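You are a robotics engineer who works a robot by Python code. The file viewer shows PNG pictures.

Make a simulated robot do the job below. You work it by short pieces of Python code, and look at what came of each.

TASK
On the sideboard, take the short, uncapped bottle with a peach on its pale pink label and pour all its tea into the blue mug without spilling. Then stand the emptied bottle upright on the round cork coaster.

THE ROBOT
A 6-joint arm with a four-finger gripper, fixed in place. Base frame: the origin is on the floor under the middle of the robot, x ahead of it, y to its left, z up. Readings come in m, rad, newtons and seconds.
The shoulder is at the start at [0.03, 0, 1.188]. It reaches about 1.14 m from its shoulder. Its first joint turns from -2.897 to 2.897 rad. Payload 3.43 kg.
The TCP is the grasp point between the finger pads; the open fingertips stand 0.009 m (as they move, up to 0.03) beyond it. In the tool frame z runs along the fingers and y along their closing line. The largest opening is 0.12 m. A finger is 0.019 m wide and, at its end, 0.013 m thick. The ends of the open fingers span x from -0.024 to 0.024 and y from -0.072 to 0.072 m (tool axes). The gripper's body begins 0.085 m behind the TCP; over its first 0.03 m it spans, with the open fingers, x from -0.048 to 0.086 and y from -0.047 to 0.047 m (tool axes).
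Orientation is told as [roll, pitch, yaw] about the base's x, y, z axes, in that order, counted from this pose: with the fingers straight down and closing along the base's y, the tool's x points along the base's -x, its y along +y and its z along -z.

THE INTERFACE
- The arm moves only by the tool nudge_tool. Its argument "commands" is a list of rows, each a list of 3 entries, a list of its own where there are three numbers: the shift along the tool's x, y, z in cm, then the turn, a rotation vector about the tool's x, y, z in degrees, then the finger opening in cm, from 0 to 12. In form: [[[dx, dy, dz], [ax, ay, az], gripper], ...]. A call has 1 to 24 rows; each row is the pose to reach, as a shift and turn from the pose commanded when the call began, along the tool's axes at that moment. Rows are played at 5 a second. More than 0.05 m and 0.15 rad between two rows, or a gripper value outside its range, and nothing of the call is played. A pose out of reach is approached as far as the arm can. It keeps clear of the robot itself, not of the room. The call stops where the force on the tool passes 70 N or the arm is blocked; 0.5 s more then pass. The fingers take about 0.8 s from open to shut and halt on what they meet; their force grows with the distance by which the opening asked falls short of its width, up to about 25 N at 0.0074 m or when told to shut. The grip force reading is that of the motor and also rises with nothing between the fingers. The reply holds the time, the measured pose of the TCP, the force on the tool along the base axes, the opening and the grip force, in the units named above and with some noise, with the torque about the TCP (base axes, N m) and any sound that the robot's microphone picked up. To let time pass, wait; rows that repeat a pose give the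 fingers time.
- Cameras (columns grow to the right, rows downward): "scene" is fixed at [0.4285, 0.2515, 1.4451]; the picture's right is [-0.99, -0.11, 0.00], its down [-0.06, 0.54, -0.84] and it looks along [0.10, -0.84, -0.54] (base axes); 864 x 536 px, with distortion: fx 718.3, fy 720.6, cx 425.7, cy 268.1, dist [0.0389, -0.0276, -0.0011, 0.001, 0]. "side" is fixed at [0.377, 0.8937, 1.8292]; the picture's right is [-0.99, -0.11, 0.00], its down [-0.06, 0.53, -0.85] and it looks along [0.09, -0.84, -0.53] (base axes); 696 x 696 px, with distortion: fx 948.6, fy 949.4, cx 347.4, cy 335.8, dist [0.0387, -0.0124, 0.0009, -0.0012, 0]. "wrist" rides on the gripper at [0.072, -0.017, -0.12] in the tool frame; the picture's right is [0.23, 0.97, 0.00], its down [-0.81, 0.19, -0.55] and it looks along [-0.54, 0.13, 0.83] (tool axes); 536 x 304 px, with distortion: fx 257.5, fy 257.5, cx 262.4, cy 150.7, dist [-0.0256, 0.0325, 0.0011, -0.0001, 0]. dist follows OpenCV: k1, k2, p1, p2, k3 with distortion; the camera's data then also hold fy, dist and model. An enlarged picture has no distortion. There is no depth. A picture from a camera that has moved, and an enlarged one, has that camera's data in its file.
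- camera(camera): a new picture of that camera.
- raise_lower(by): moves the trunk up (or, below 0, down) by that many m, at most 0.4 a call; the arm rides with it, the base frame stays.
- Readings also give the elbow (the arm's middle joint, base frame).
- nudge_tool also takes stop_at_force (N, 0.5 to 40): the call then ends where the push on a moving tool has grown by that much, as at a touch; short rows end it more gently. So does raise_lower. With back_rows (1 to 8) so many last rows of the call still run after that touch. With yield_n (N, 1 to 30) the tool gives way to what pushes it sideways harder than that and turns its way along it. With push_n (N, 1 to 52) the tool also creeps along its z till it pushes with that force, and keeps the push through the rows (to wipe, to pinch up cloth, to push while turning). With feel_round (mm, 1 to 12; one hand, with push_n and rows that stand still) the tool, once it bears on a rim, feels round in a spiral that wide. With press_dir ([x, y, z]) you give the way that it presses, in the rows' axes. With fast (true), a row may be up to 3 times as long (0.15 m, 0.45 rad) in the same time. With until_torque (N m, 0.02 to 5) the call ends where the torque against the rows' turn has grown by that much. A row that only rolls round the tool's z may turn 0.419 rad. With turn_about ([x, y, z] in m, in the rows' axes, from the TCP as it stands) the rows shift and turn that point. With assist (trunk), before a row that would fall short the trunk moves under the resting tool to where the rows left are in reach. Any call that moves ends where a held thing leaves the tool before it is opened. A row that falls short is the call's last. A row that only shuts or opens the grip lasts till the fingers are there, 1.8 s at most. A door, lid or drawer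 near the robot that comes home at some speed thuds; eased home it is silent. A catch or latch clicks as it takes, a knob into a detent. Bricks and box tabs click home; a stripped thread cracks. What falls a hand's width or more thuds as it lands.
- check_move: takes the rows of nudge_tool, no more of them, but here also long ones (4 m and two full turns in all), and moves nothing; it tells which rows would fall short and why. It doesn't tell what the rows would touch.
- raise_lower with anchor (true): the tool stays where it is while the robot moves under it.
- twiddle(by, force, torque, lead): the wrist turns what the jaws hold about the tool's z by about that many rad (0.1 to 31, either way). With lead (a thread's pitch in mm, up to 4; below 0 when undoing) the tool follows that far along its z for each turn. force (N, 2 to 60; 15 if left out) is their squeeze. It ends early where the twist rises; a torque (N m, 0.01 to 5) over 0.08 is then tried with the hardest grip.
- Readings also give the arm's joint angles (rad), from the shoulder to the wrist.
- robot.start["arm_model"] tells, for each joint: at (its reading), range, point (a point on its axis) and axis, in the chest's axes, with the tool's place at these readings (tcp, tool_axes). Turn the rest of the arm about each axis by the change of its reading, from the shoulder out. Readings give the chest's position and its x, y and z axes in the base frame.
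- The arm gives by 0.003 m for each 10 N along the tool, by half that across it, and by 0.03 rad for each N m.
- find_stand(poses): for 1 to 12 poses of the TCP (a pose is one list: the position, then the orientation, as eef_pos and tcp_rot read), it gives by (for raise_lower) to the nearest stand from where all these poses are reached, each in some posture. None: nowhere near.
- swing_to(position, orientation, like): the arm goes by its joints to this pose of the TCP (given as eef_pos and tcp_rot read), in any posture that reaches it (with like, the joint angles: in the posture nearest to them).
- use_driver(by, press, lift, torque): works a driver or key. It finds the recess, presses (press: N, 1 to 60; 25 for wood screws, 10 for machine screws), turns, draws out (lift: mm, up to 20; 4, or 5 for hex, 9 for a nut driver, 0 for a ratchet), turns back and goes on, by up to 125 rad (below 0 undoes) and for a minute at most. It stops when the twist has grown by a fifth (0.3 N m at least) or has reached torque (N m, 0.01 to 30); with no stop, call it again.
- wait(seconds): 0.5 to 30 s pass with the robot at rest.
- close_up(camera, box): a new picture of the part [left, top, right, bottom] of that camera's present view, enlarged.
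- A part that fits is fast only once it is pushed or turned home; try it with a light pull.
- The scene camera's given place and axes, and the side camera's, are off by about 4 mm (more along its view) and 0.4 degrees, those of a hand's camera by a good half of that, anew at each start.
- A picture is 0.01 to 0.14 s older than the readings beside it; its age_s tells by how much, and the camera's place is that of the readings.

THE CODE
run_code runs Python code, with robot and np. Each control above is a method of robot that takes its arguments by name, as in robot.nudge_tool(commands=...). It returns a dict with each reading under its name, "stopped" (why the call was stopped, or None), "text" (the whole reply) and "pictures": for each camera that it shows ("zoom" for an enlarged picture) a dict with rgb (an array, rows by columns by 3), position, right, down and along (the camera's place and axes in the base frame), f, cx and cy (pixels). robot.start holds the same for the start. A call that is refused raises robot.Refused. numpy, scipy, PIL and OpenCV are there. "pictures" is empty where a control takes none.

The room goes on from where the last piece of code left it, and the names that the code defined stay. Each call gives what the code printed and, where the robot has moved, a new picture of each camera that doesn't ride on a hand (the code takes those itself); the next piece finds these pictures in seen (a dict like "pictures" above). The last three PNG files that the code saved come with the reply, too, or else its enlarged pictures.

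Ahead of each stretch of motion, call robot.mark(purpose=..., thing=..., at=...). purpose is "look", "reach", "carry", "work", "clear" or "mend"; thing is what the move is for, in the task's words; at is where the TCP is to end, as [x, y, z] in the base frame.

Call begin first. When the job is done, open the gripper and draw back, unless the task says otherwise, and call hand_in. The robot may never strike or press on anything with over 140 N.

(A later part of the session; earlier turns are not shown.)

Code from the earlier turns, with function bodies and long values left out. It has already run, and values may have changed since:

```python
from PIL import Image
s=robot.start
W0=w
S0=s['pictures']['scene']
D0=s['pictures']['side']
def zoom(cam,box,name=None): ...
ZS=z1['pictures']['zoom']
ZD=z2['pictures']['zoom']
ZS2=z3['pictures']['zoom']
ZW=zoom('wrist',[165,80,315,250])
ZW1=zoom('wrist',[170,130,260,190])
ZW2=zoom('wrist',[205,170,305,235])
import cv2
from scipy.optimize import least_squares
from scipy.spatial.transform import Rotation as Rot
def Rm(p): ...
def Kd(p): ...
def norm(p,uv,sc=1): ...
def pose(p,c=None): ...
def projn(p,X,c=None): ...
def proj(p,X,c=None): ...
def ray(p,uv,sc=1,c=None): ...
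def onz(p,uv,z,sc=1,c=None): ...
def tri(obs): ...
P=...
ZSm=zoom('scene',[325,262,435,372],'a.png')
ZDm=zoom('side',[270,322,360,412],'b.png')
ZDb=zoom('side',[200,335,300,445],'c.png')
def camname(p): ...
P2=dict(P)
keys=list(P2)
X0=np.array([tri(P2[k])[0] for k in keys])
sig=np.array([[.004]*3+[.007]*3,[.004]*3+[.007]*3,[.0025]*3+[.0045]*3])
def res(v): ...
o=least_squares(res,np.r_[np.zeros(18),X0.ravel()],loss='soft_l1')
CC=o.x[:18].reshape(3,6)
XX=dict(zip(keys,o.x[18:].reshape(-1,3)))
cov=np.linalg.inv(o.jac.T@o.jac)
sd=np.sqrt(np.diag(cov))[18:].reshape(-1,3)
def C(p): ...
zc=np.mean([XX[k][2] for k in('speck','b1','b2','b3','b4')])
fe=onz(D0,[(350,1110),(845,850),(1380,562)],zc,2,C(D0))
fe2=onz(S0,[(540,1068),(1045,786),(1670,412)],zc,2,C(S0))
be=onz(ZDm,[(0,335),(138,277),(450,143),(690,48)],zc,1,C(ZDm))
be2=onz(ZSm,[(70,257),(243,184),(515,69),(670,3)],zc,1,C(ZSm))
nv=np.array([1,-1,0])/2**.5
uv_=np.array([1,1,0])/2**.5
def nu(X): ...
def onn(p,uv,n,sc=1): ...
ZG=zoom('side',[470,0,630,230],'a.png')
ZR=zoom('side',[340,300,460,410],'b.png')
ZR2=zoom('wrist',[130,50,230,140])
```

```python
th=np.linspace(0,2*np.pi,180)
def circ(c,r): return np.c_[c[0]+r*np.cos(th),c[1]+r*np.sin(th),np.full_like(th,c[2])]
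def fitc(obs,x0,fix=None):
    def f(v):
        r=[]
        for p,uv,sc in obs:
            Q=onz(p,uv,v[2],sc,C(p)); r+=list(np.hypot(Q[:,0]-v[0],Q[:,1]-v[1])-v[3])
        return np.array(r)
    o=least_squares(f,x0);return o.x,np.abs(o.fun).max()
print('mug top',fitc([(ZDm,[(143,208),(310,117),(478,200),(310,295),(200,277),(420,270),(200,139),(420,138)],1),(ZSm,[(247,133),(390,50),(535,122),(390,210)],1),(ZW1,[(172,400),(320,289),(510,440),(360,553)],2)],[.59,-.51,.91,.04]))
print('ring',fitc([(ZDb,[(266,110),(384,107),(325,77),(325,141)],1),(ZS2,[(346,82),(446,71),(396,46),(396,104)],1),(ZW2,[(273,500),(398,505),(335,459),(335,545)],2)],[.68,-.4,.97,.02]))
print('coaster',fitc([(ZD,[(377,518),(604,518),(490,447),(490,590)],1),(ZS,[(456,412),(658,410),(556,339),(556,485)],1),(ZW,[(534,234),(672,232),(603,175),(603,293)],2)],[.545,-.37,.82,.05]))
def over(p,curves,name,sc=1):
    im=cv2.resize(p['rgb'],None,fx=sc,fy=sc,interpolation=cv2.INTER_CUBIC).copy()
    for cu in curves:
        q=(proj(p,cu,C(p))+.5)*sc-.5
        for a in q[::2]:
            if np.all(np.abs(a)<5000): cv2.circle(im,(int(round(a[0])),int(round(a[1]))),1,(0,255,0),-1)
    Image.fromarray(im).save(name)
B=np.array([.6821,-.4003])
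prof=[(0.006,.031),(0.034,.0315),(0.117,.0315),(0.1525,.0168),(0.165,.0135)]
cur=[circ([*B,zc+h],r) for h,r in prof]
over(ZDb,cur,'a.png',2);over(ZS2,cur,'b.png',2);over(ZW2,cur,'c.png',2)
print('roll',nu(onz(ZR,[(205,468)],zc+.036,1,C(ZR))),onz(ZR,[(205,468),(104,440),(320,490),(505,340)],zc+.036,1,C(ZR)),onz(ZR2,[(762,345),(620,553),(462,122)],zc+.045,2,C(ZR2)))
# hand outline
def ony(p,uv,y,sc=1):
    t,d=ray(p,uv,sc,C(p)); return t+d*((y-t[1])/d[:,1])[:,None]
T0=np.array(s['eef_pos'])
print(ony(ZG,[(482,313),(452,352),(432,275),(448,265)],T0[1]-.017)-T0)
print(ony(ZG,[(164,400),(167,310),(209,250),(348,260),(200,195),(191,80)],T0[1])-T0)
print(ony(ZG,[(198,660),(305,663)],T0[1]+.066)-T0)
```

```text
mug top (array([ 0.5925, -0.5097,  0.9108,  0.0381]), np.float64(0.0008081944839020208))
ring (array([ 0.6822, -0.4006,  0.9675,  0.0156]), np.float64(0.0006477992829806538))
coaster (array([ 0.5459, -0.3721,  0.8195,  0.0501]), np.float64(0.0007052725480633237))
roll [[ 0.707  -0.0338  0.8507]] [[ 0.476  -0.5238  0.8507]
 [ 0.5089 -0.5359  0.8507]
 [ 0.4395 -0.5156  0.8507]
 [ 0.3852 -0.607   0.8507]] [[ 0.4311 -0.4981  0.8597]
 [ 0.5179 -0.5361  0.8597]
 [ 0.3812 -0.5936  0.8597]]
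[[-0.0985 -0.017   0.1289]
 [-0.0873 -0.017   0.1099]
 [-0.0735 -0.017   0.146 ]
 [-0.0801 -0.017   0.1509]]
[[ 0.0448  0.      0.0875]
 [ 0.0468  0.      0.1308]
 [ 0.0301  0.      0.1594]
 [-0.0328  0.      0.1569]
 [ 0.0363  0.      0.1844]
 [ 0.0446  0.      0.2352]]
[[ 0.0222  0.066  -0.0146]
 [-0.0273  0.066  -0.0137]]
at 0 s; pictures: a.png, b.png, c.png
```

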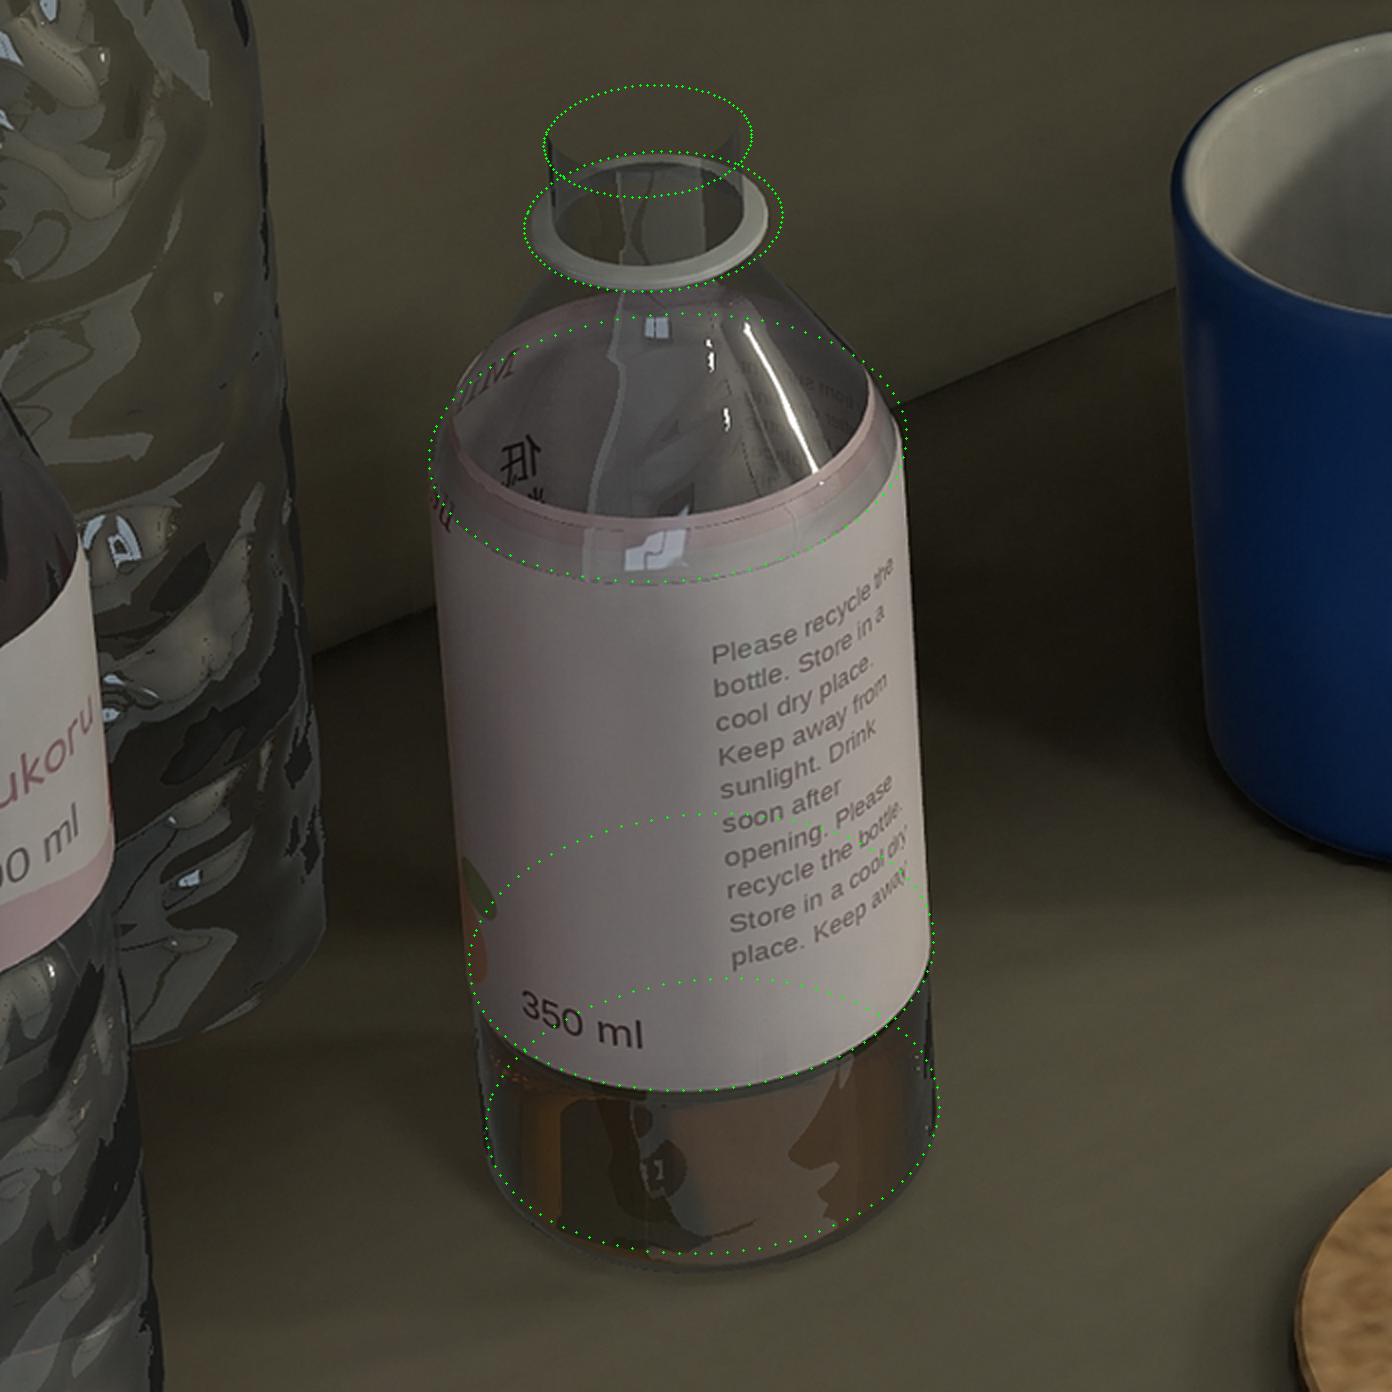

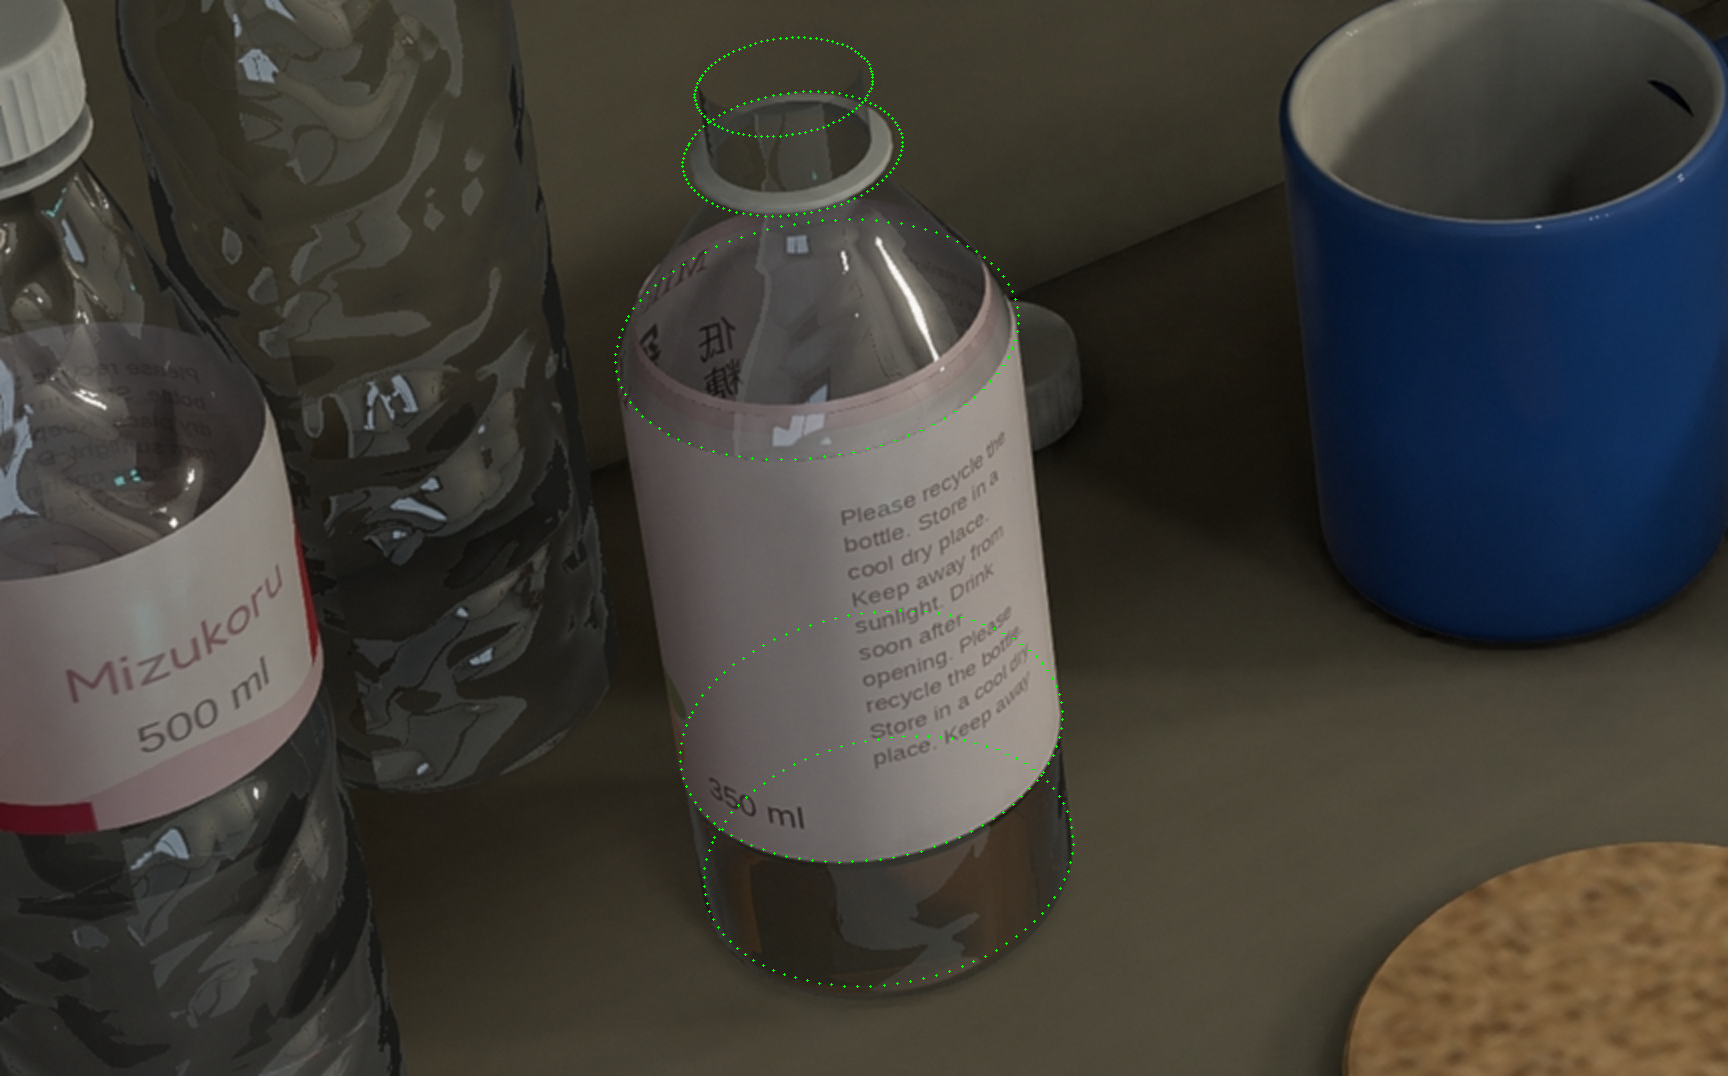

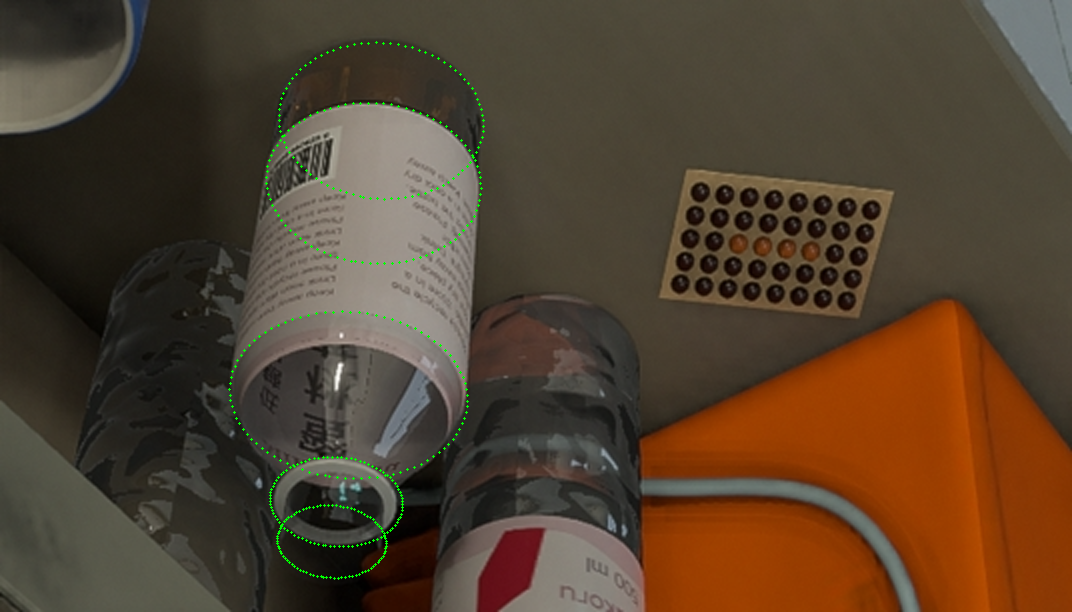

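```python
am=s['arm_model'];q0=np.array(am['at']);PT=np.array(am['point']);AX=np.array(am['axis'],float)
AX[1]=AX[5];AX[3]=AX[5]
RG=np.array(am['range']);idx=[0,1,3,4,5,6]
CH=np.array(s['chest position']);CR=np.array(s['chest axes']).T
R0=np.array(am['tool_axes']).T;p0=np.array(am['tcp'])
def fk(q,ch=None,full=False):
    ch=CH if ch is None else ch
    R=np.eye(3);t=np.zeros(3);pts=[]
    for i in idx:
        pts.append(R@PT[i]+t)
        Ri=Rot.from_rotvec(AX[i]/np.linalg.norm(AX[i])*(q[i]-q0[i])).as_matrix()
        t=R@(PT[i]-Ri@PT[i])+t;R=R@Ri
    P_=CR@(R@p0+t)+ch;R_=CR@R@R0
    return (P_,R_,np.array(pts)@CR.T+ch) if full else (P_,R_)
def ik(P_,R_,qs,ch=None):
    def f(v):
        q=np.zeros(7);q[idx]=v;p,R=fk(q,ch)
        return np.r_[p-P_,0.3*Rot.from_matrix(R@R_.T).as_rotvec()]
    o=least_squares(f,np.array(qs)[idx]);q=np.zeros(7);q[idx]=o.x;return q,o.cost
RD=np.diag([-1.,1,-1])
def rpy2R(r): return Rot.from_euler('xyz',r).as_matrix()@RD
def R2rpy(R): return Rot.from_matrix(R@RD.T).as_euler('xyz')
print(fk(q0))
UP=np.array([0,0,1.])
def Rside(yaw,roll=0,pitch=0):
    y=np.radians(yaw);pt=np.radians(pitch)
    a=np.array([np.cos(y)*np.cos(pt),np.sin(y)*np.cos(pt),-np.sin(pt)]);r=np.array([np.sin(y),-np.cos(y),0])
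    R=np.c_[np.cross(r,a),r,a]
    return R@Rot.from_rotvec([0,0,np.radians(roll)]).as_matrix()
M=np.array([.5925,-.5097,.9108]);K=np.array([.5459,-.3721,.8195]);B=np.array([.6822,-.4005])
hg=0.078
for yaw in (-45,-30,-25,-20,-15):
    R=Rside(yaw);a=R[:,2];p=R[:,1]
    print('yaw',yaw)
    for seed in ([.6,.6,0,2,-.3,-1,-2.9],[.6,.6,0,2,2.7 if yaw>-31 else -2.7,1,0]):
      for nm,T,ro in (('pre',np.r_[B,zc+hg]-.13*a,0),('grasp',np.r_[B,zc+hg],0),('pour90',M-.1*p+.035*UP,90),('pour135',M-.06*p+.09*UP,135),('place',K+hg*UP,0)):
        sd=np.array(seed,float);sd[6]+=np.radians(ro)
        q,c=ik(T,Rside(yaw,ro),sd);print('  ',nm,q,round(c,8))
```

```text
(array([ 0.267 , -0.4251,  1.2653]), array([[-1.    , -0.0002,  0.0001],
       [-0.0002,  1.    , -0.0001],
       [-0.0001, -0.0001, -1.    ]]))
yaw -45
   pre [ 0.3371  1.1117  0.      2.036   0.4643 -1.3189 -3.2658] 0.0
   grasp [ 0.4434  1.1697  0.      1.7443  0.3884 -1.0893 -3.3288] 0.0
   pour90 [ 0.5241  1.0494  0.      1.8132  0.3069 -1.0269 -1.7333] 0.0
   pour135 [ 0.5979  0.9164  0.      1.8974  0.2284 -0.9689 -0.9162] 0.0
   place [ 0.5259  1.0967  0.      2.0739  0.2681 -1.3223 -3.2091] 0.0
   pre [ 0.3374  1.1122  0.      2.0356 -2.6777  1.3187 -0.124 ] 0.0
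   grasp [ 0.4436  1.1701  0.      1.7439 -2.7536  1.0891 -0.187 ] 0.0
   pour90 [ 0.5243  1.0498  0.      1.8128 -2.8351  1.0267  1.4086] 0.0
   pour135 [ 0.5981  0.9168  0.      1.8971 -2.9137  0.9688  2.2257] 0.0
   place [ 0.5263  1.0972  0.      2.0734 -2.8739  1.3221 -0.0673] 0.0
yaw -30
   pre [ 0.5753  1.1087  0.      2.0781 -0.0531 -1.3299 -3.1289] 0.0
   grasp [ 0.5625  1.1628  0.      1.7697 -0.044  -1.0757 -3.1207] 0.0
   pour90 [ 0.6429  1.0247  0.      1.8938 -0.1363 -1.0653 -1.5045] 0.0
   pour135 [ 0.7211  0.9014  0.      1.9384 -0.2358 -0.9956 -0.6554] 0.0
   place [ 0.6862  1.0963  0.      2.0806 -0.1675 -1.3231 -3.1001] 0.0
   pre [0.5756 1.1091 0.     2.0776 3.0881 1.3297 0.0129] 0.0
   grasp [0.5627 1.1632 0.     1.7692 3.0972 1.0755 0.0212] 0.0
   pour90 [0.6432 1.0251 0.     1.8933 3.0049 1.0651 1.6374] 0.0
   pour135 [0.7213 0.9018 0.     1.938  2.9054 0.9955 2.4865] 0.0
   place [0.6864 1.0968 0.     2.08   2.9737 1.3229 0.0417] 0.0
yaw -25
   pre [ 0.6572  1.1092  0.      2.0686 -0.2275 -1.3268 -3.0857] 0.0
   grasp [ 0.6028  1.1643  0.      1.764  -0.1889 -1.0787 -3.0515] 0.0
   pour90 [ 0.6879  1.0212  0.      1.9058 -0.2848 -1.087  -1.4354] 0.0
   pour135 [ 0.764   0.9019  0.      1.9373 -0.3878 -1.0171 -0.5737] 0.0
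   place [ 0.7382  1.097   0.      2.07   -0.3115 -1.3219 -3.0624] 0.0
   pre [0.6574 1.1096 0.     2.068  2.9137 1.3266 0.0561] 0.0
   grasp [0.603  1.1647 0.     1.7635 2.9523 1.0785 0.0904] 0.0
   pour90 [0.6881 1.0216 0.     1.9053 2.8564 1.0868 1.7065] 0.0
   pour135 [0.7642 0.9023 0.     1.9368 2.7533 1.0169 2.5682] 0.0
   place [0.7384 1.0975 0.     2.0694 2.8297 1.3217 0.0794] 0.0
yaw -20
   pre [ 0.7346  1.1107  0.      2.0475 -0.3983 -1.3213 -3.038 ] 0.0
   grasp [ 0.6421  1.1678  0.      1.7513 -0.3324 -1.0856 -2.9819] 0.0
   pour90 [ 0.7339  1.02    0.      1.9101 -0.4318 -1.1122 -1.3695] 0.0
   pour135 [ 0.8064  0.905   0.      1.9286 -0.5357 -1.0444 -0.4955] 0.0
   place [ 0.7872  1.0984  0.      2.0532 -0.453  -1.3212 -3.0219] 0.0
   pre [0.7348 1.1111 0.     2.0469 2.7429 1.321  0.1039] 0.0
   grasp [0.6422 1.1682 0.     1.7507 2.8088 1.0853 0.16  ] 0.0
   pour90 [0.7341 1.0204 0.     1.9095 2.7094 1.112  1.7724] 0.0
   pour135 [0.8065 0.9054 0.     1.9281 2.6055 1.0442 2.6465] 0.0
   place [0.7874 1.0988 0.     2.0526 2.6883 1.3209 0.12  ] 0.0
yaw -15
   pre [ 0.805   1.1139  0.      2.0151 -0.5633 -1.3159 -2.9836] 0.0
   grasp [ 0.6794  1.1734  0.      1.7316 -0.4731 -1.0967 -2.9119] 0.0
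   pour90 [ 0.7801  1.021   0.      1.9065 -0.5761 -1.1408 -1.3063] 0.0
   pour135 [ 0.8471  0.9108  0.      1.9126 -0.6779 -1.0772 -0.4208] 0.0
   place [ 0.8323  1.1007  0.      2.0305 -0.5908 -1.3221 -2.9779] 0.0
   pre [0.8052 1.1143 0.     2.0145 2.578  1.3157 0.1583] 0.0
   grasp [0.6796 1.1737 0.     1.731  2.6681 1.0964 0.23  ] 0.0
   pour90 [0.7802 1.0214 0.     1.9059 2.5651 1.1406 1.8357] 0.0
   pour135 [0.8473 0.9112 0.     1.9121 2.4633 1.077  2.7211] 0.0
   place [0.8324 1.1011 0.     2.0299 2.5505 1.3219 0.1639] 0.0
at 0 s; pictures: none, as the robot has not moved
```

```python
def boxpts(x,y,z,n=4):
    g=np.meshgrid(np.linspace(*x,n),np.linspace(*y,n),np.linspace(*z,n));return np.c_[g[0].ravel(),g[1].ravel(),g[2].ravel()]
def handpts(op):
    h=op/2
    return np.vstack([boxpts((-.024,.024),(h,h+.014),(-.02,.026)),boxpts((-.024,.024),(-h-.014,-h),(-.02,.026)),
      boxpts((-.024,.024),(h,h+.024),(-.06,-.02)),boxpts((-.024,.024),(-h-.024,-h),(-.06,-.02)),
      boxpts((-.048,.03),(-.047,.047),(-.16,-.085)),boxpts((.06,.102),(-.04,.005),(-.155,-.108)),boxpts((-.05,.05),(-.05,.05),(-.29,-.16))])
def dcyl(X,c,r,z0,z1):
    dr=np.hypot(X[:,0]-c[0],X[:,1]-c[1])-r;dz=np.maximum(z0-X[:,2],X[:,2]-z1)
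    return np.where((dr<0)&(dz<0),np.maximum(dr,dz),np.hypot(np.maximum(dr,0),np.maximum(dz,0)))
def dseg(X,a,b,r):
    a=np.array(a);b=np.array(b);t=np.clip((X-a)@(b-a)/((b-a)@(b-a)),0,1);return np.linalg.norm(X-a-t[:,None]*(b-a),axis=1)-r
def clear(X,bottle=True):
    N=nu(X);d={}
    d['cab']=np.hypot(np.maximum(.593-N[:,0],0),np.maximum(1.216-N[:,2],0)).min()
    d['counter']=np.hypot(np.maximum(.578-N[:,0],0),np.maximum(N[:,2]-zc,0)).min()
    d['wall']=(.898-N[:,0]).min()
    d['mug']=dcyl(X,M,.040,zc,M[2]).min()
    d['miz']=dcyl(X,(.777,-.336),.033,zc,1.03).min()
    d['tall']=dcyl(X,(.7785,-.447),.034,zc,1.04).min()
    d['roll']=dseg(X,(.476,-.524,zc+.04),(.42,-.62,zc+.04),.043).min()
    if bottle:d['bottle']=dcyl(X,B,.0315,zc,zc+.166).min()
    return d
def minclear(L):
    return {k:round(float(min(d[k] for d in L)),3) for k in L[0]}
YAW=-17
RG_=Rside(YAW);a=RG_[:,2];pdir=RG_[:,1]
G=np.r_[B,zc+hg];PRE=G-.125*a+.03*UP
for seed in ([.6,.6,0,2,-.3,-1,-2.9],[.6,.6,0,2,2.7,1,0]):
    qp,c=ik(PRE,RG_,seed);print(qp,c,PRE,R2rpy(RG_))
    L=[];dev=0
    for t in np.linspace(0,1,21):
        p_,R_,J=fk(q0+(qp-q0)*t,full=True)
        L.append(clear(handpts(.12)@R_.T+p_))
        dd=dseg(p_[None],fk(q0)[0],PRE,0)[0];dev=max(dev,dd)
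        if round(t*20)%2==0: print('  ',round(t,2),p_,nu(p_)[0],R_[:,2],round(dd,3),round(L[-1]['cab'],3))
    print(minclear(L),dev)
print(robot.find_stand(poses=[list(PRE)+list(R2rpy(RG_)),list(G)+list(R2rpy(RG_))])['text'])
```

```text
solution.py:74: UserWarning: Gimbal lock detected. Setting third angle to zero since it is not possible to uniquely determine all angles.
[ 0.7723  1.036   0.      2.0648 -0.4979 -1.2811 -2.9875] 1.55764647645048e-18 [ 0.5627 -0.364   0.9227] [-2.8449  1.5708  0.    ]
   0.0 [ 0.267  -0.4251  1.2653] [ 0.4894 -0.1118  1.2653] [ 0.0001 -0.0001 -1.    ] 0.0 0.027
   0.1 [ 0.3025 -0.4798  1.2074] [ 0.5531 -0.1254  1.2074] [ 0.0412 -0.1622 -0.9859] 0.064 0.0
   0.2 [ 0.3392 -0.524   1.1544] [ 0.6104 -0.1307  1.1544] [ 0.0998 -0.3126 -0.9446] 0.117 0.0
   0.3 [ 0.3778 -0.5557  1.1065] [ 0.6601 -0.1257  1.1065] [ 0.1811 -0.441  -0.879 ] 0.156 0.0
   0.4 [ 0.418  -0.5727  1.0636] [ 0.7006 -0.1094  1.0636] [ 0.2863 -0.538  -0.7928] 0.181 0.0
   0.5 [ 0.4584 -0.5738  1.0258] [ 0.7299 -0.0816  1.0258] [ 0.4114 -0.5954 -0.6901] 0.189 0.0
   0.6 [ 0.4966 -0.5584  0.993 ] [ 0.746  -0.0437  0.993 ] [ 0.5479 -0.6085 -0.574 ] 0.18 0.025
   0.7 [ 0.5294 -0.527   0.9657] [0.747  0.0017 0.9657] [ 0.6839 -0.577  -0.4465] 0.154 0.084
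   0.8 [ 0.5533 -0.4817  0.9445] [0.7319 0.0507 0.9445] [ 0.8056 -0.506  -0.3082] 0.114 0.12
   0.9 [ 0.5652 -0.4258  0.93  ] [0.7008 0.0986 0.93  ] [ 0.8999 -0.4061 -0.1593] 0.061 0.158
   1.0 [ 0.5627 -0.364   0.9227] [0.6552 0.1405 0.9227] [ 0.9563 -0.2924 -0.    ] 0.0 0.194
{'cab': 0.0, 'counter': 0.06, 'wall': 0.091, 'mug': -0.003, 'miz': 0.126, 'tall': 0.125, 'roll': 0.007, 'bottle': 0.029} 0.18876463437598265
[0.7725 1.0364 0.     2.0643 2.6434 1.2809 0.1544] 5.032512164110533e-18 [ 0.5627 -0.364   0.9227] [-2.8449  1.5708  0.    ]
   0.0 [ 0.267  -0.4251  1.2653] [ 0.4894 -0.1118  1.2653] [ 0.0001 -0.0001 -1.    ] 0.0 0.027
   0.1 [ 0.3357 -0.389   1.2135] [ 0.5124 -0.0377  1.2135] [ 0.1778  0.2117 -0.961 ] 0.031 0.003
   0.2 [ 0.3978 -0.3505  1.1775] [0.5292 0.0335 1.1775] [ 0.3412  0.4019 -0.8498] 0.068 0.0
   0.3 [ 0.4529 -0.3169  1.1542] [0.5443 0.0962 1.1542] [ 0.4901  0.5421 -0.6826] 0.105 0.0
   0.4 [ 0.5004 -0.2934  1.1387] [0.5613 0.1464 1.1387] [ 0.6252  0.6123 -0.484 ] 0.135 0.0
   0.5 [ 0.5398 -0.2829  1.1248] [0.5817 0.1817 1.1248] [ 0.7464  0.6026 -0.2824] 0.154 0.0
   0.6 [ 0.5702 -0.2856  1.1066] [0.6051 0.2012 1.1066] [ 0.8508  0.5146 -0.1065] 0.158 0.017
   0.7 [ 0.5899 -0.2994  1.0791] [0.6288 0.2054 1.0791] [0.9328 0.3599 0.0201] 0.145 0.057
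   0.8 [ 0.5967 -0.3205  1.0392] [0.6485 0.1953 1.0392] [0.9841 0.1577 0.0816] 0.114 0.111
   0.9 [ 0.5883 -0.3437  0.9864] [0.6591 0.173  0.9864] [ 0.995  -0.068   0.0728] 0.066 0.143
   1.0 [ 0.5627 -0.364   0.9227] [0.6552 0.1405 0.9227] [ 0.9563 -0.2924 -0.    ] 0.0 0.194
{'cab': 0.0, 'counter': 0.06, 'wall': 0.168, 'mug': 0.032, 'miz': 0.121, 'tall': 0.124, 'roll': 0.061, 'bottle': 0.041} 0.15812563728873325
by: None
at 0 s; pictures: scene, side
```

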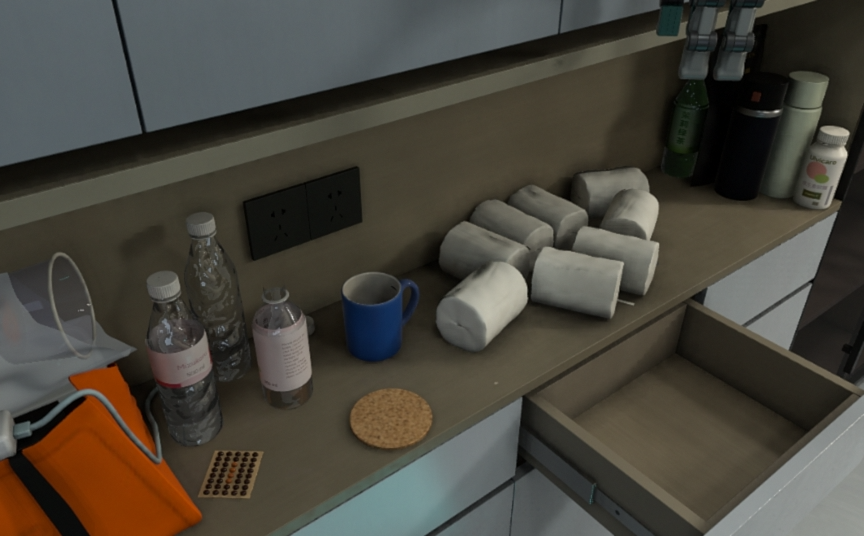

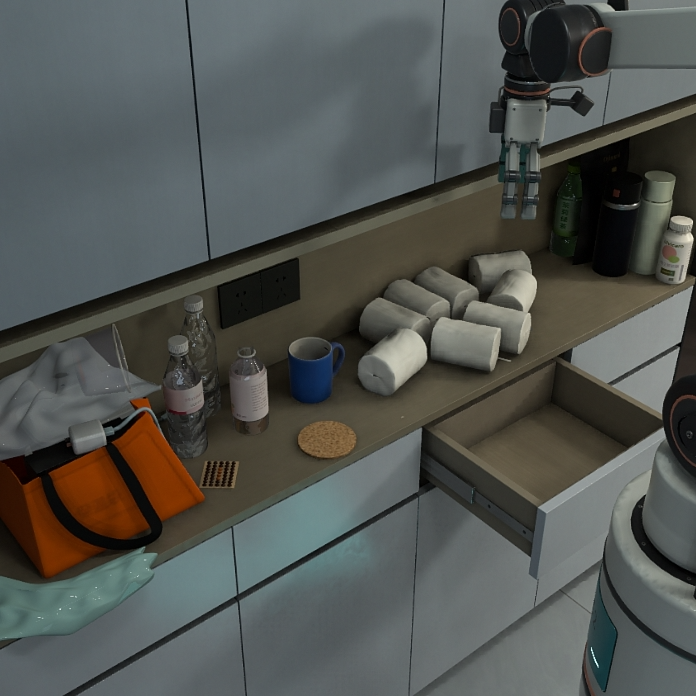

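```python
import warnings;warnings.filterwarnings('ignore')
def rows_from(poses,P0,R0_,ops):
    out=[]
    for i,(p_,R_) in enumerate(poses):
        o=ops[i] if hasattr(ops,'__len__') else ops
        out.append([[float(x) for x in R0_.T@(p_-P0)*100],[float(x) for x in np.degrees(Rot.from_matrix(R0_.T@R_).as_rotvec())],float(o)])
    return out
Pc=np.array(s['eef_pos']);Rc=rpy2R(s['tcp_rot'])
qp,c=ik(PRE,RG_,[.6,.6,0,2,2.7,1,0])
poses=[fk(q0+(qp-q0)*t) for t in np.linspace(0,1,21)[1:]]
r=robot.check_move(commands=rows_from(poses,Pc,Rc,12));print(r['text'])
for nm,T,R_ in (('start',Pc,Rc),('pre',PRE,RG_),('G',G,RG_),('G p10',G,Rside(YAW,0,10)),('G p20',G,Rside(YAW,0,20)),('G p30',G,Rside(YAW,0,30)),('G-45',G,Rside(-45)),('G0',G,Rside(0)),('Gdown',G,Rside(-30,180,0)),('Ghigh',G+.1*UP,RG_)):
    print(nm,robot.find_stand(poses=[[float(x) for x in list(T)+list(R2rpy(R_))]])['text'])
```

```text
would fall short: row 15, 16, 17, 18, 19, 20 (row 15: joint 3 at its end (1 is at the shoulder); short by 0.021 m and 0.175 rad; no clear posture reaches the last pose from here; with assist the robot looks for a place from which the rows are in reach)
start by: 0.0
pre by: None
G by: None
G p10 by: None
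G p20 by: -0.1
G p30 by: 0.0
G-45 by: None
G0 by: -0.1
Gdown by: None
Ghigh by: -0.1
at 0 s; pictures: scene, side
```

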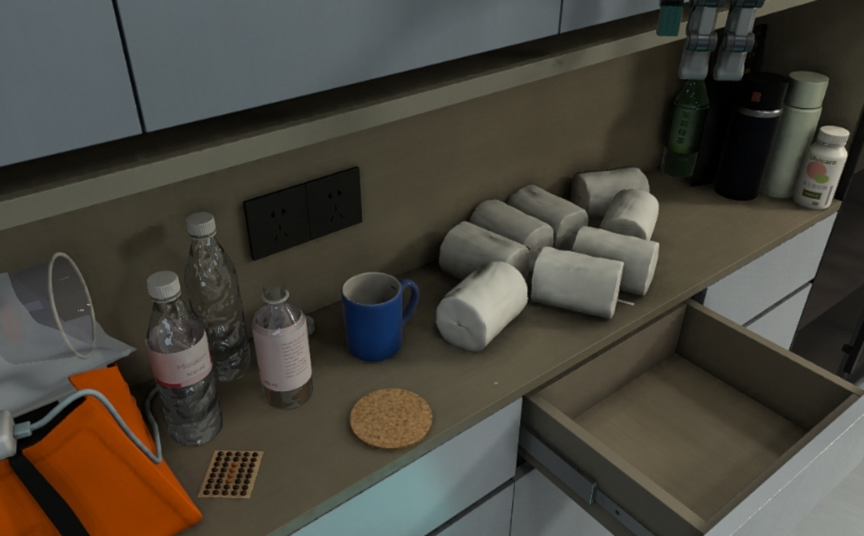

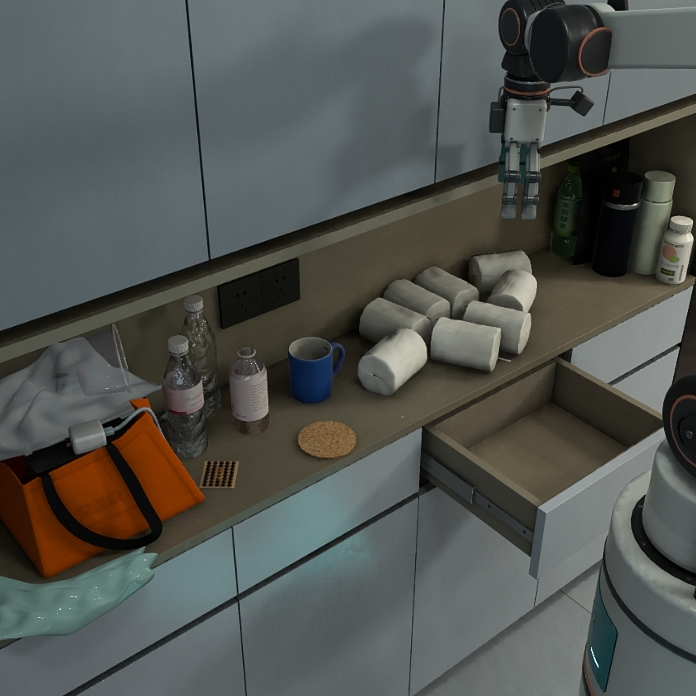

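```python
import re,time
def chk(poses,op=12):
    return robot.check_move(commands=rows_from(poses,Pc,Rc,op))['text']
t0=time.time()
for q2,q3 in ((0.03,2.9),(0.4,2.9),(0.8,2.6),(1.2,2.2),(1.45,1.8),(1.45,1.3),(-0.5,2.9),(1.45,0.6)):
    qe=q0.copy();qe[1]=q2;qe[3]=q3;qe[5]=1.0
    ts=np.linspace(0,1,25)[1:]
    tx=chk([fk(q0+(qe-q0)*t) for t in ts])
    m=re.search(r'\(row (\d+)',tx)
    if m:
        k=int(m.group(1))-1;qq=q0+(qe-q0)*ts[k];print((q2,q3),'first short',qq[[1,3]],qq[1]+qq[3],tx[tx.find('('):][:200])
    else: print((q2,q3),tx[:200])
print(time.time()-t0)
```

```text
(0.03, 2.9) first short [0.0311 2.586 ] 2.6171029166666666 (row 17: joint 3 at its end (1 is at the shoulder); short by 0.007 m and 0.0 rad; no clear posture reaches the last pose from here; with assist the robot looks for a place from which the rows are in r
(0.4, 2.9) first short [0.2474 2.4514] 2.6988375 (row 14: joint 3, 5 at its end (1 is at the shoulder); short by 0.029 m and 0.07 rad; no clear posture reaches the last pose from here; with assist the robot looks for a place from which the rows are 
(0.8, 2.6) first short [0.4169 2.2117] 2.6286050000000003 (row 12: joint 5 at its end (1 is at the shoulder); short by 0.009 m and 0.052 rad; no clear posture reaches the last pose from here; with assist the robot looks for a place from which the rows are in
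(1.2, 2.2) first short [0.6169 2.0117] 2.6286050000000003 (row 12: joint 5 at its end (1 is at the shoulder); short by 0.01 m and 0.052 rad; no clear posture reaches the last pose from here; with assist the robot looks for a place from which the rows are in 
(1.45, 1.8) first short [0.9189 1.8088] 2.72770375 (row 15: joint 5 at its end (1 is at the shoulder); short by 0.033 m and 0.07 rad; no clear posture reaches the last pose from here; with assist the robot looks for a place from which the rows are in 
(1.45, 1.3) first short [1.391  1.3218] 2.7128004166666666 (row 23: joint 2 at its end (1 is at the shoulder); short by 0.032 m and 0.017 rad; the last pose is in reach with the trunk moved by -0.1 m; with assist the robot looks for a place from which the row
(-0.5, 2.9) first short [-0.1441  2.1822] 2.0381400000000003 (row 8: the arm would meet the robot's body; short by 0.016 m and 0.0 rad; no clear posture reaches the last pose from here; with assist the robot looks for a place from which the rows are in reach)
(1.45, 0.6) first short [1.45 0.6 ] 2.05 (row 24: joint 2 at its end (1 is at the shoulder); short by 0.004 m and 0.0 rad; the last pose is in reach with the trunk moved by -0.05 m; with assist the robot looks for a place from which the rows
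2.4925880432128906
at 0 s; pictures: scene, side
```

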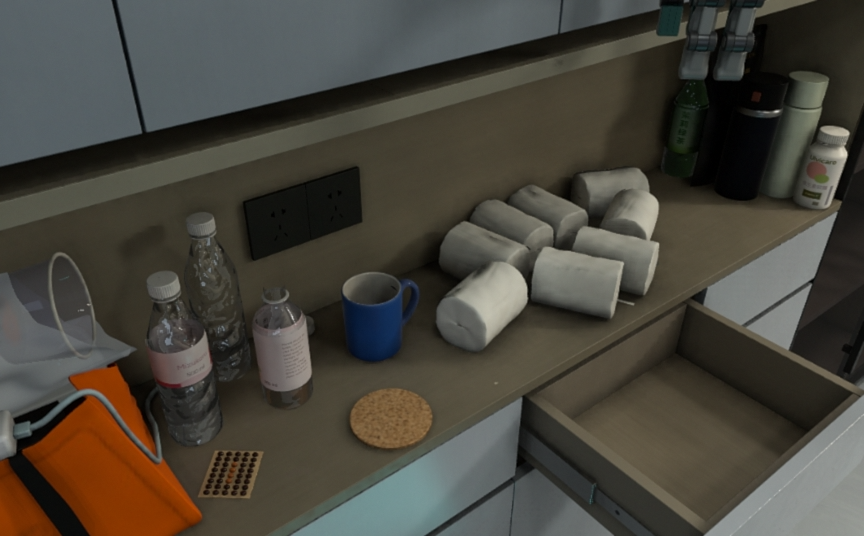

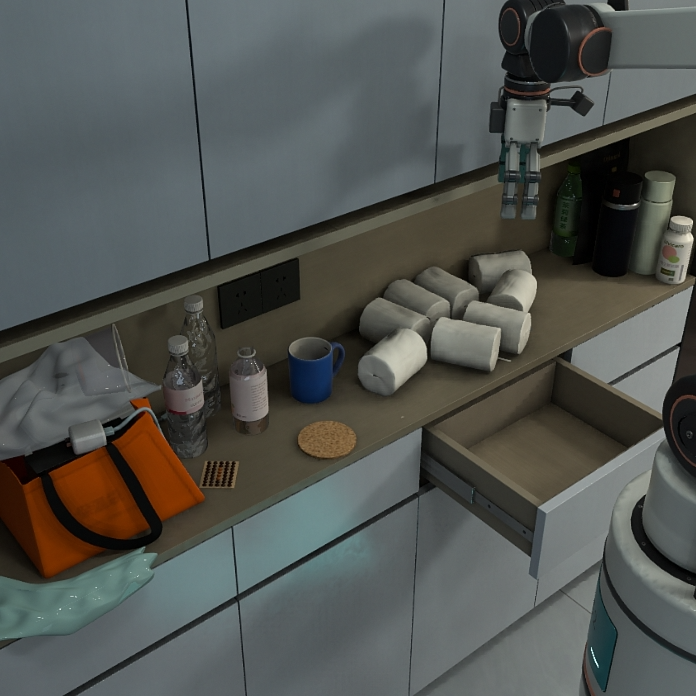

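```python
fk_old=fk
def fk(q,ch=None,full=False):
    ch=CH if ch is None else ch
    ax=AX[5]/np.linalg.norm(AX[5])
    e=PT[1]+Rot.from_rotvec(ax*(q[1]-q0[1])).apply(PT[3]-PT[1])
    pv=e+Rot.from_rotvec(ax*(q[3]-q0[3])).apply(PT[4]-PT[3])
    R1=Rot.from_rotvec(AX[0]/np.linalg.norm(AX[0])*(q[0]-q0[0])).as_matrix()
    t1=PT[0]-R1@PT[0]
    R=R1.copy();t=R1@(pv-PT[4])+t1;pts=[R1@e+t1,R1@pv+t1]
    for i in (4,5,6):
        if i==5: pts.append(R@PT[i]+t)
        Ri=Rot.from_rotvec(AX[i]/np.linalg.norm(AX[i])*(q[i]-q0[i])).as_matrix()
        t=R@(PT[i]-Ri@PT[i])+t;R=R@Ri
    P_=CR@(R@p0+t)+ch;R_=CR@R@R0
    return (P_,R_,np.array(pts)@CR.T+ch) if full else (P_,R_)
for q2,q3,q5 in ((.0311,2.586,1.167),(.2474,2.4514,1.238),(.4169,2.2117,1.285),(1.391,1.3218,1.024),(-.1441,2.1822,1.38)):
    qe=q0.copy();qe[1]=q2;qe[3]=q3;qe[5]=q5
    print(ik(*fk_old(qe),q0))
seed=np.array([.6,.8,0,2.6,-.9,.55,-2.2])
for tr in (-.175,-.15):
  ch=CH+[0,0,tr]
  for ph in (15,20,25,30):
    for yaw in (-40,-50,-60,-70):
        R=Rside(yaw,0,ph)
        print(tr,ph,yaw,'G',ik(G,R,seed,ch)[0][idx].round(2),'pre',ik(G-.11*R[:,2],R,seed,ch)[0][idx].round(2),'K',ik(K+hg*UP,R,seed,ch)[0][idx].round(2))
```

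```text
(array([ 1.0622,  0.2894,  0.    ,  2.9578,  0.    ,  1.9269, -1.0622]), np.float64(8.681226328232653e-26))
(array([ 1.0622,  0.4846,  0.    ,  3.0086,  0.    ,  2.0796, -1.0622]), np.float64(1.58696393603989e-26))
(array([ 1.0622,  0.5741,  0.    ,  2.8404,  0.    ,  2.0564, -1.0622]), np.float64(7.536287778437119e-19))
(array([ 1.0622,  1.5316,  0.    ,  2.7946, -0.    ,  1.8796, -1.0622]), np.float64(2.345380945506082e-19))
(array([ 1.0622, -0.1251,  0.    ,  2.0597,  0.    ,  1.5609, -1.0622]), np.float64(1.8724429264906348e-16))
-0.175 15 -40 G [ 0.49  0.77  2.76 -0.67  0.34 -2.45] pre [ 0.43  0.6   2.89 -0.77  0.37 -2.33] K [ 0.58  0.66  3.02 -0.41  0.29 -2.71]
-0.175 15 -50 G [ 0.41  0.79  2.73 -1.03  0.52 -2.05] pre [ 0.31  0.62  2.85 -1.11  0.61 -1.96] K [ 0.48  0.67  3.   -0.96  0.47 -2.13]
-0.175 15 -60 G [ 0.35  0.81  2.69 -1.17  0.73 -1.87] pre [ 0.21  0.66  2.77 -1.22  0.86 -1.8 ] K [ 0.4   0.68  2.95 -1.15  0.69 -1.9 ]
-0.175 15 -70 G [ 0.3   0.84  2.63 -1.25  0.94 -1.77] pre [ 0.15  0.71  2.68 -1.28  1.09 -1.71] K [ 0.33  0.7   2.89 -1.24  0.92 -1.78]
-0.175 20 -40 G [ 0.49  0.73  2.7  -0.52  0.41 -2.58] pre [ 0.44  0.52  2.79 -0.61  0.43 -2.48] K [ 0.58  0.6   2.95 -0.31  0.37 -2.81]
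-0.175 20 -50 G [ 0.42  0.74  2.68 -0.88  0.57 -2.18] pre [ 0.32  0.55  2.75 -0.96  0.64 -2.08] K [ 0.49  0.6   2.93 -0.8   0.51 -2.27]
-0.175 20 -60 G [ 0.36  0.77  2.64 -1.05  0.76 -1.97] pre [ 0.23  0.59  2.69 -1.11  0.87 -1.88] K [ 0.41  0.62  2.89 -1.02  0.72 -2.  ]
-0.175 20 -70 G [ 0.31  0.81  2.58 -1.14  0.96 -1.83] pre [ 0.16  0.65  2.61 -1.18  1.09 -1.76] K [ 0.34  0.64  2.84 -1.13  0.93 -1.85]
-0.175 25 -40 G [ 0.49  0.69  2.65 -0.42  0.48 -2.68] pre [ 0.45  0.45  2.69 -0.49  0.5  -2.59] K [ 0.59  0.54  2.87 -0.24  0.45 -2.88]
-0.175 25 -50 G [ 0.43  0.71  2.63 -0.75  0.61 -2.29] pre [ 0.33  0.48  2.66 -0.83  0.68 -2.19] K [ 0.5   0.55  2.85 -0.67  0.57 -2.39]
-0.175 25 -60 G [ 0.37  0.73  2.59 -0.93  0.79 -2.05] pre [ 0.24  0.53  2.61 -1.    0.89 -1.96] K [ 0.42  0.57  2.82 -0.9   0.75 -2.1 ]
-0.175 25 -70 G [ 0.32  0.77  2.54 -1.03  0.97 -1.89] pre [ 0.18  0.6   2.54 -1.08  1.09 -1.81] K [ 0.36  0.59  2.77 -1.02  0.94 -1.92]
-0.175 30 -40 G [ 0.49  0.66  2.59 -0.34  0.56 -2.75] pre [ 0.45  0.4   2.59 -0.4   0.57 -2.68] K [ 0.59  0.49  2.8  -0.19  0.53 -2.92]
-0.175 30 -50 G [ 0.43  0.68  2.57 -0.64  0.67 -2.39] pre [ 0.35  0.43  2.56 -0.71  0.72 -2.28] K [ 0.5   0.5   2.78 -0.56  0.63 -2.48]
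-0.175 30 -60 G [ 0.38  0.71  2.54 -0.82  0.82 -2.14] pre [ 0.26  0.48  2.52 -0.88  0.91 -2.04] K [ 0.43  0.52  2.75 -0.79  0.79 -2.19]
-0.175 30 -70 G [ 0.34  0.74  2.49 -0.93  0.99 -1.96] pre [ 0.2   0.55  2.46 -0.98  1.1  -1.87] K [ 0.37  0.55  2.71 -0.92  0.96 -1.99]
-0.15 15 -40 G [ 0.49  0.83  2.81 -0.67  0.34 -2.45] pre [ 0.43  0.68  2.96 -0.77  0.37 -2.33] K [ 0.58  0.75  3.09 -0.41  0.29 -2.71]
-0.15 15 -50 G [ 0.41  0.84  2.78 -1.03  0.52 -2.05] pre [ 0.31  0.7   2.91 -1.11  0.61 -1.96] K [ 0.48  0.75  3.07 -0.96  0.47 -2.13]
-0.15 15 -60 G [ 0.35  0.87  2.73 -1.17  0.73 -1.87] pre [ 0.21  0.72  2.83 -1.22  0.86 -1.8 ] K [ 0.4   0.75  3.02 -1.15  0.69 -1.9 ]
-0.15 15 -70 G [ 0.3   0.9   2.67 -1.25  0.94 -1.77] pre [ 0.15  0.77  2.74 -1.28  1.09 -1.71] K [ 0.33  0.77  2.95 -1.24  0.92 -1.78]
-0.15 20 -40 G [ 0.49  0.79  2.76 -0.52  0.41 -2.58] pre [ 0.44  0.6   2.86 -0.61  0.43 -2.48] K [ 0.58  0.68  3.02 -0.31  0.37 -2.81]
-0.15 20 -50 G [ 0.42  0.8   2.73 -0.88  0.57 -2.18] pre [ 0.32  0.62  2.82 -0.96  0.64 -2.08] K [ 0.49  0.68  3.   -0.8   0.51 -2.27]
-0.15 20 -60 G [ 0.36  0.83  2.69 -1.05  0.76 -1.97] pre [ 0.23  0.65  2.75 -1.11  0.87 -1.88] K [ 0.41  0.69  2.96 -1.02  0.72 -2.  ]
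-0.15 20 -70 G [ 0.31  0.86  2.63 -1.14  0.96 -1.83] pre [ 0.16  0.71  2.67 -1.18  1.09 -1.76] K [ 0.34  0.71  2.9  -1.13  0.93 -1.85]
-0.15 25 -40 G [ 0.49  0.75  2.7  -0.42  0.48 -2.68] pre [ 0.45  0.52  2.76 -0.49  0.5  -2.59] K [ 0.59  0.62  2.95 -0.24  0.45 -2.88]
-0.15 25 -50 G [ 0.43  0.76  2.68 -0.75  0.61 -2.29] pre [ 0.33  0.55  2.73 -0.83  0.68 -2.19] K [ 0.5   0.63  2.93 -0.67  0.57 -2.39]
-0.15 25 -60 G [ 0.37  0.79  2.64 -0.93  0.79 -2.05] pre [ 0.24  0.59  2.67 -1.    0.89 -1.96] K [ 0.42  0.64  2.89 -0.9   0.75 -2.1 ]
-0.15 25 -70 G [ 0.32  0.82  2.58 -1.03  0.97 -1.89] pre [ 0.18  0.65  2.59 -1.08  1.09 -1.81] K [ 0.36  0.66  2.84 -1.02  0.94 -1.92]
-0.15 30 -40 G [ 0.49  0.72  2.64 -0.34  0.56 -2.75] pre [ 0.45  0.47  2.66 -0.4   0.57 -2.68] K [ 0.59  0.57  2.87 -0.19  0.53 -2.92]
-0.15 30 -50 G [ 0.43  0.73  2.62 -0.64  0.67 -2.39] pre [ 0.35  0.49  2.63 -0.71  0.72 -2.28] K [ 0.5   0.58  2.86 -0.56  0.63 -2.48]
-0.15 30 -60 G [ 0.38  0.76  2.59 -0.82  0.82 -2.14] pre [ 0.26  0.54  2.58 -0.88  0.91 -2.04] K [ 0.43  0.59  2.82 -0.79  0.79 -2.19]
-0.15 30 -70 G [ 0.34  0.79  2.54 -0.93  0.99 -1.96] pre [ 0.2   0.6   2.52 -0.98  1.1  -1.87] K [ 0.37  0.62  2.78 -0.92  0.96 -1.99]
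at 0 s; pictures: none, as the robot has not moved
```

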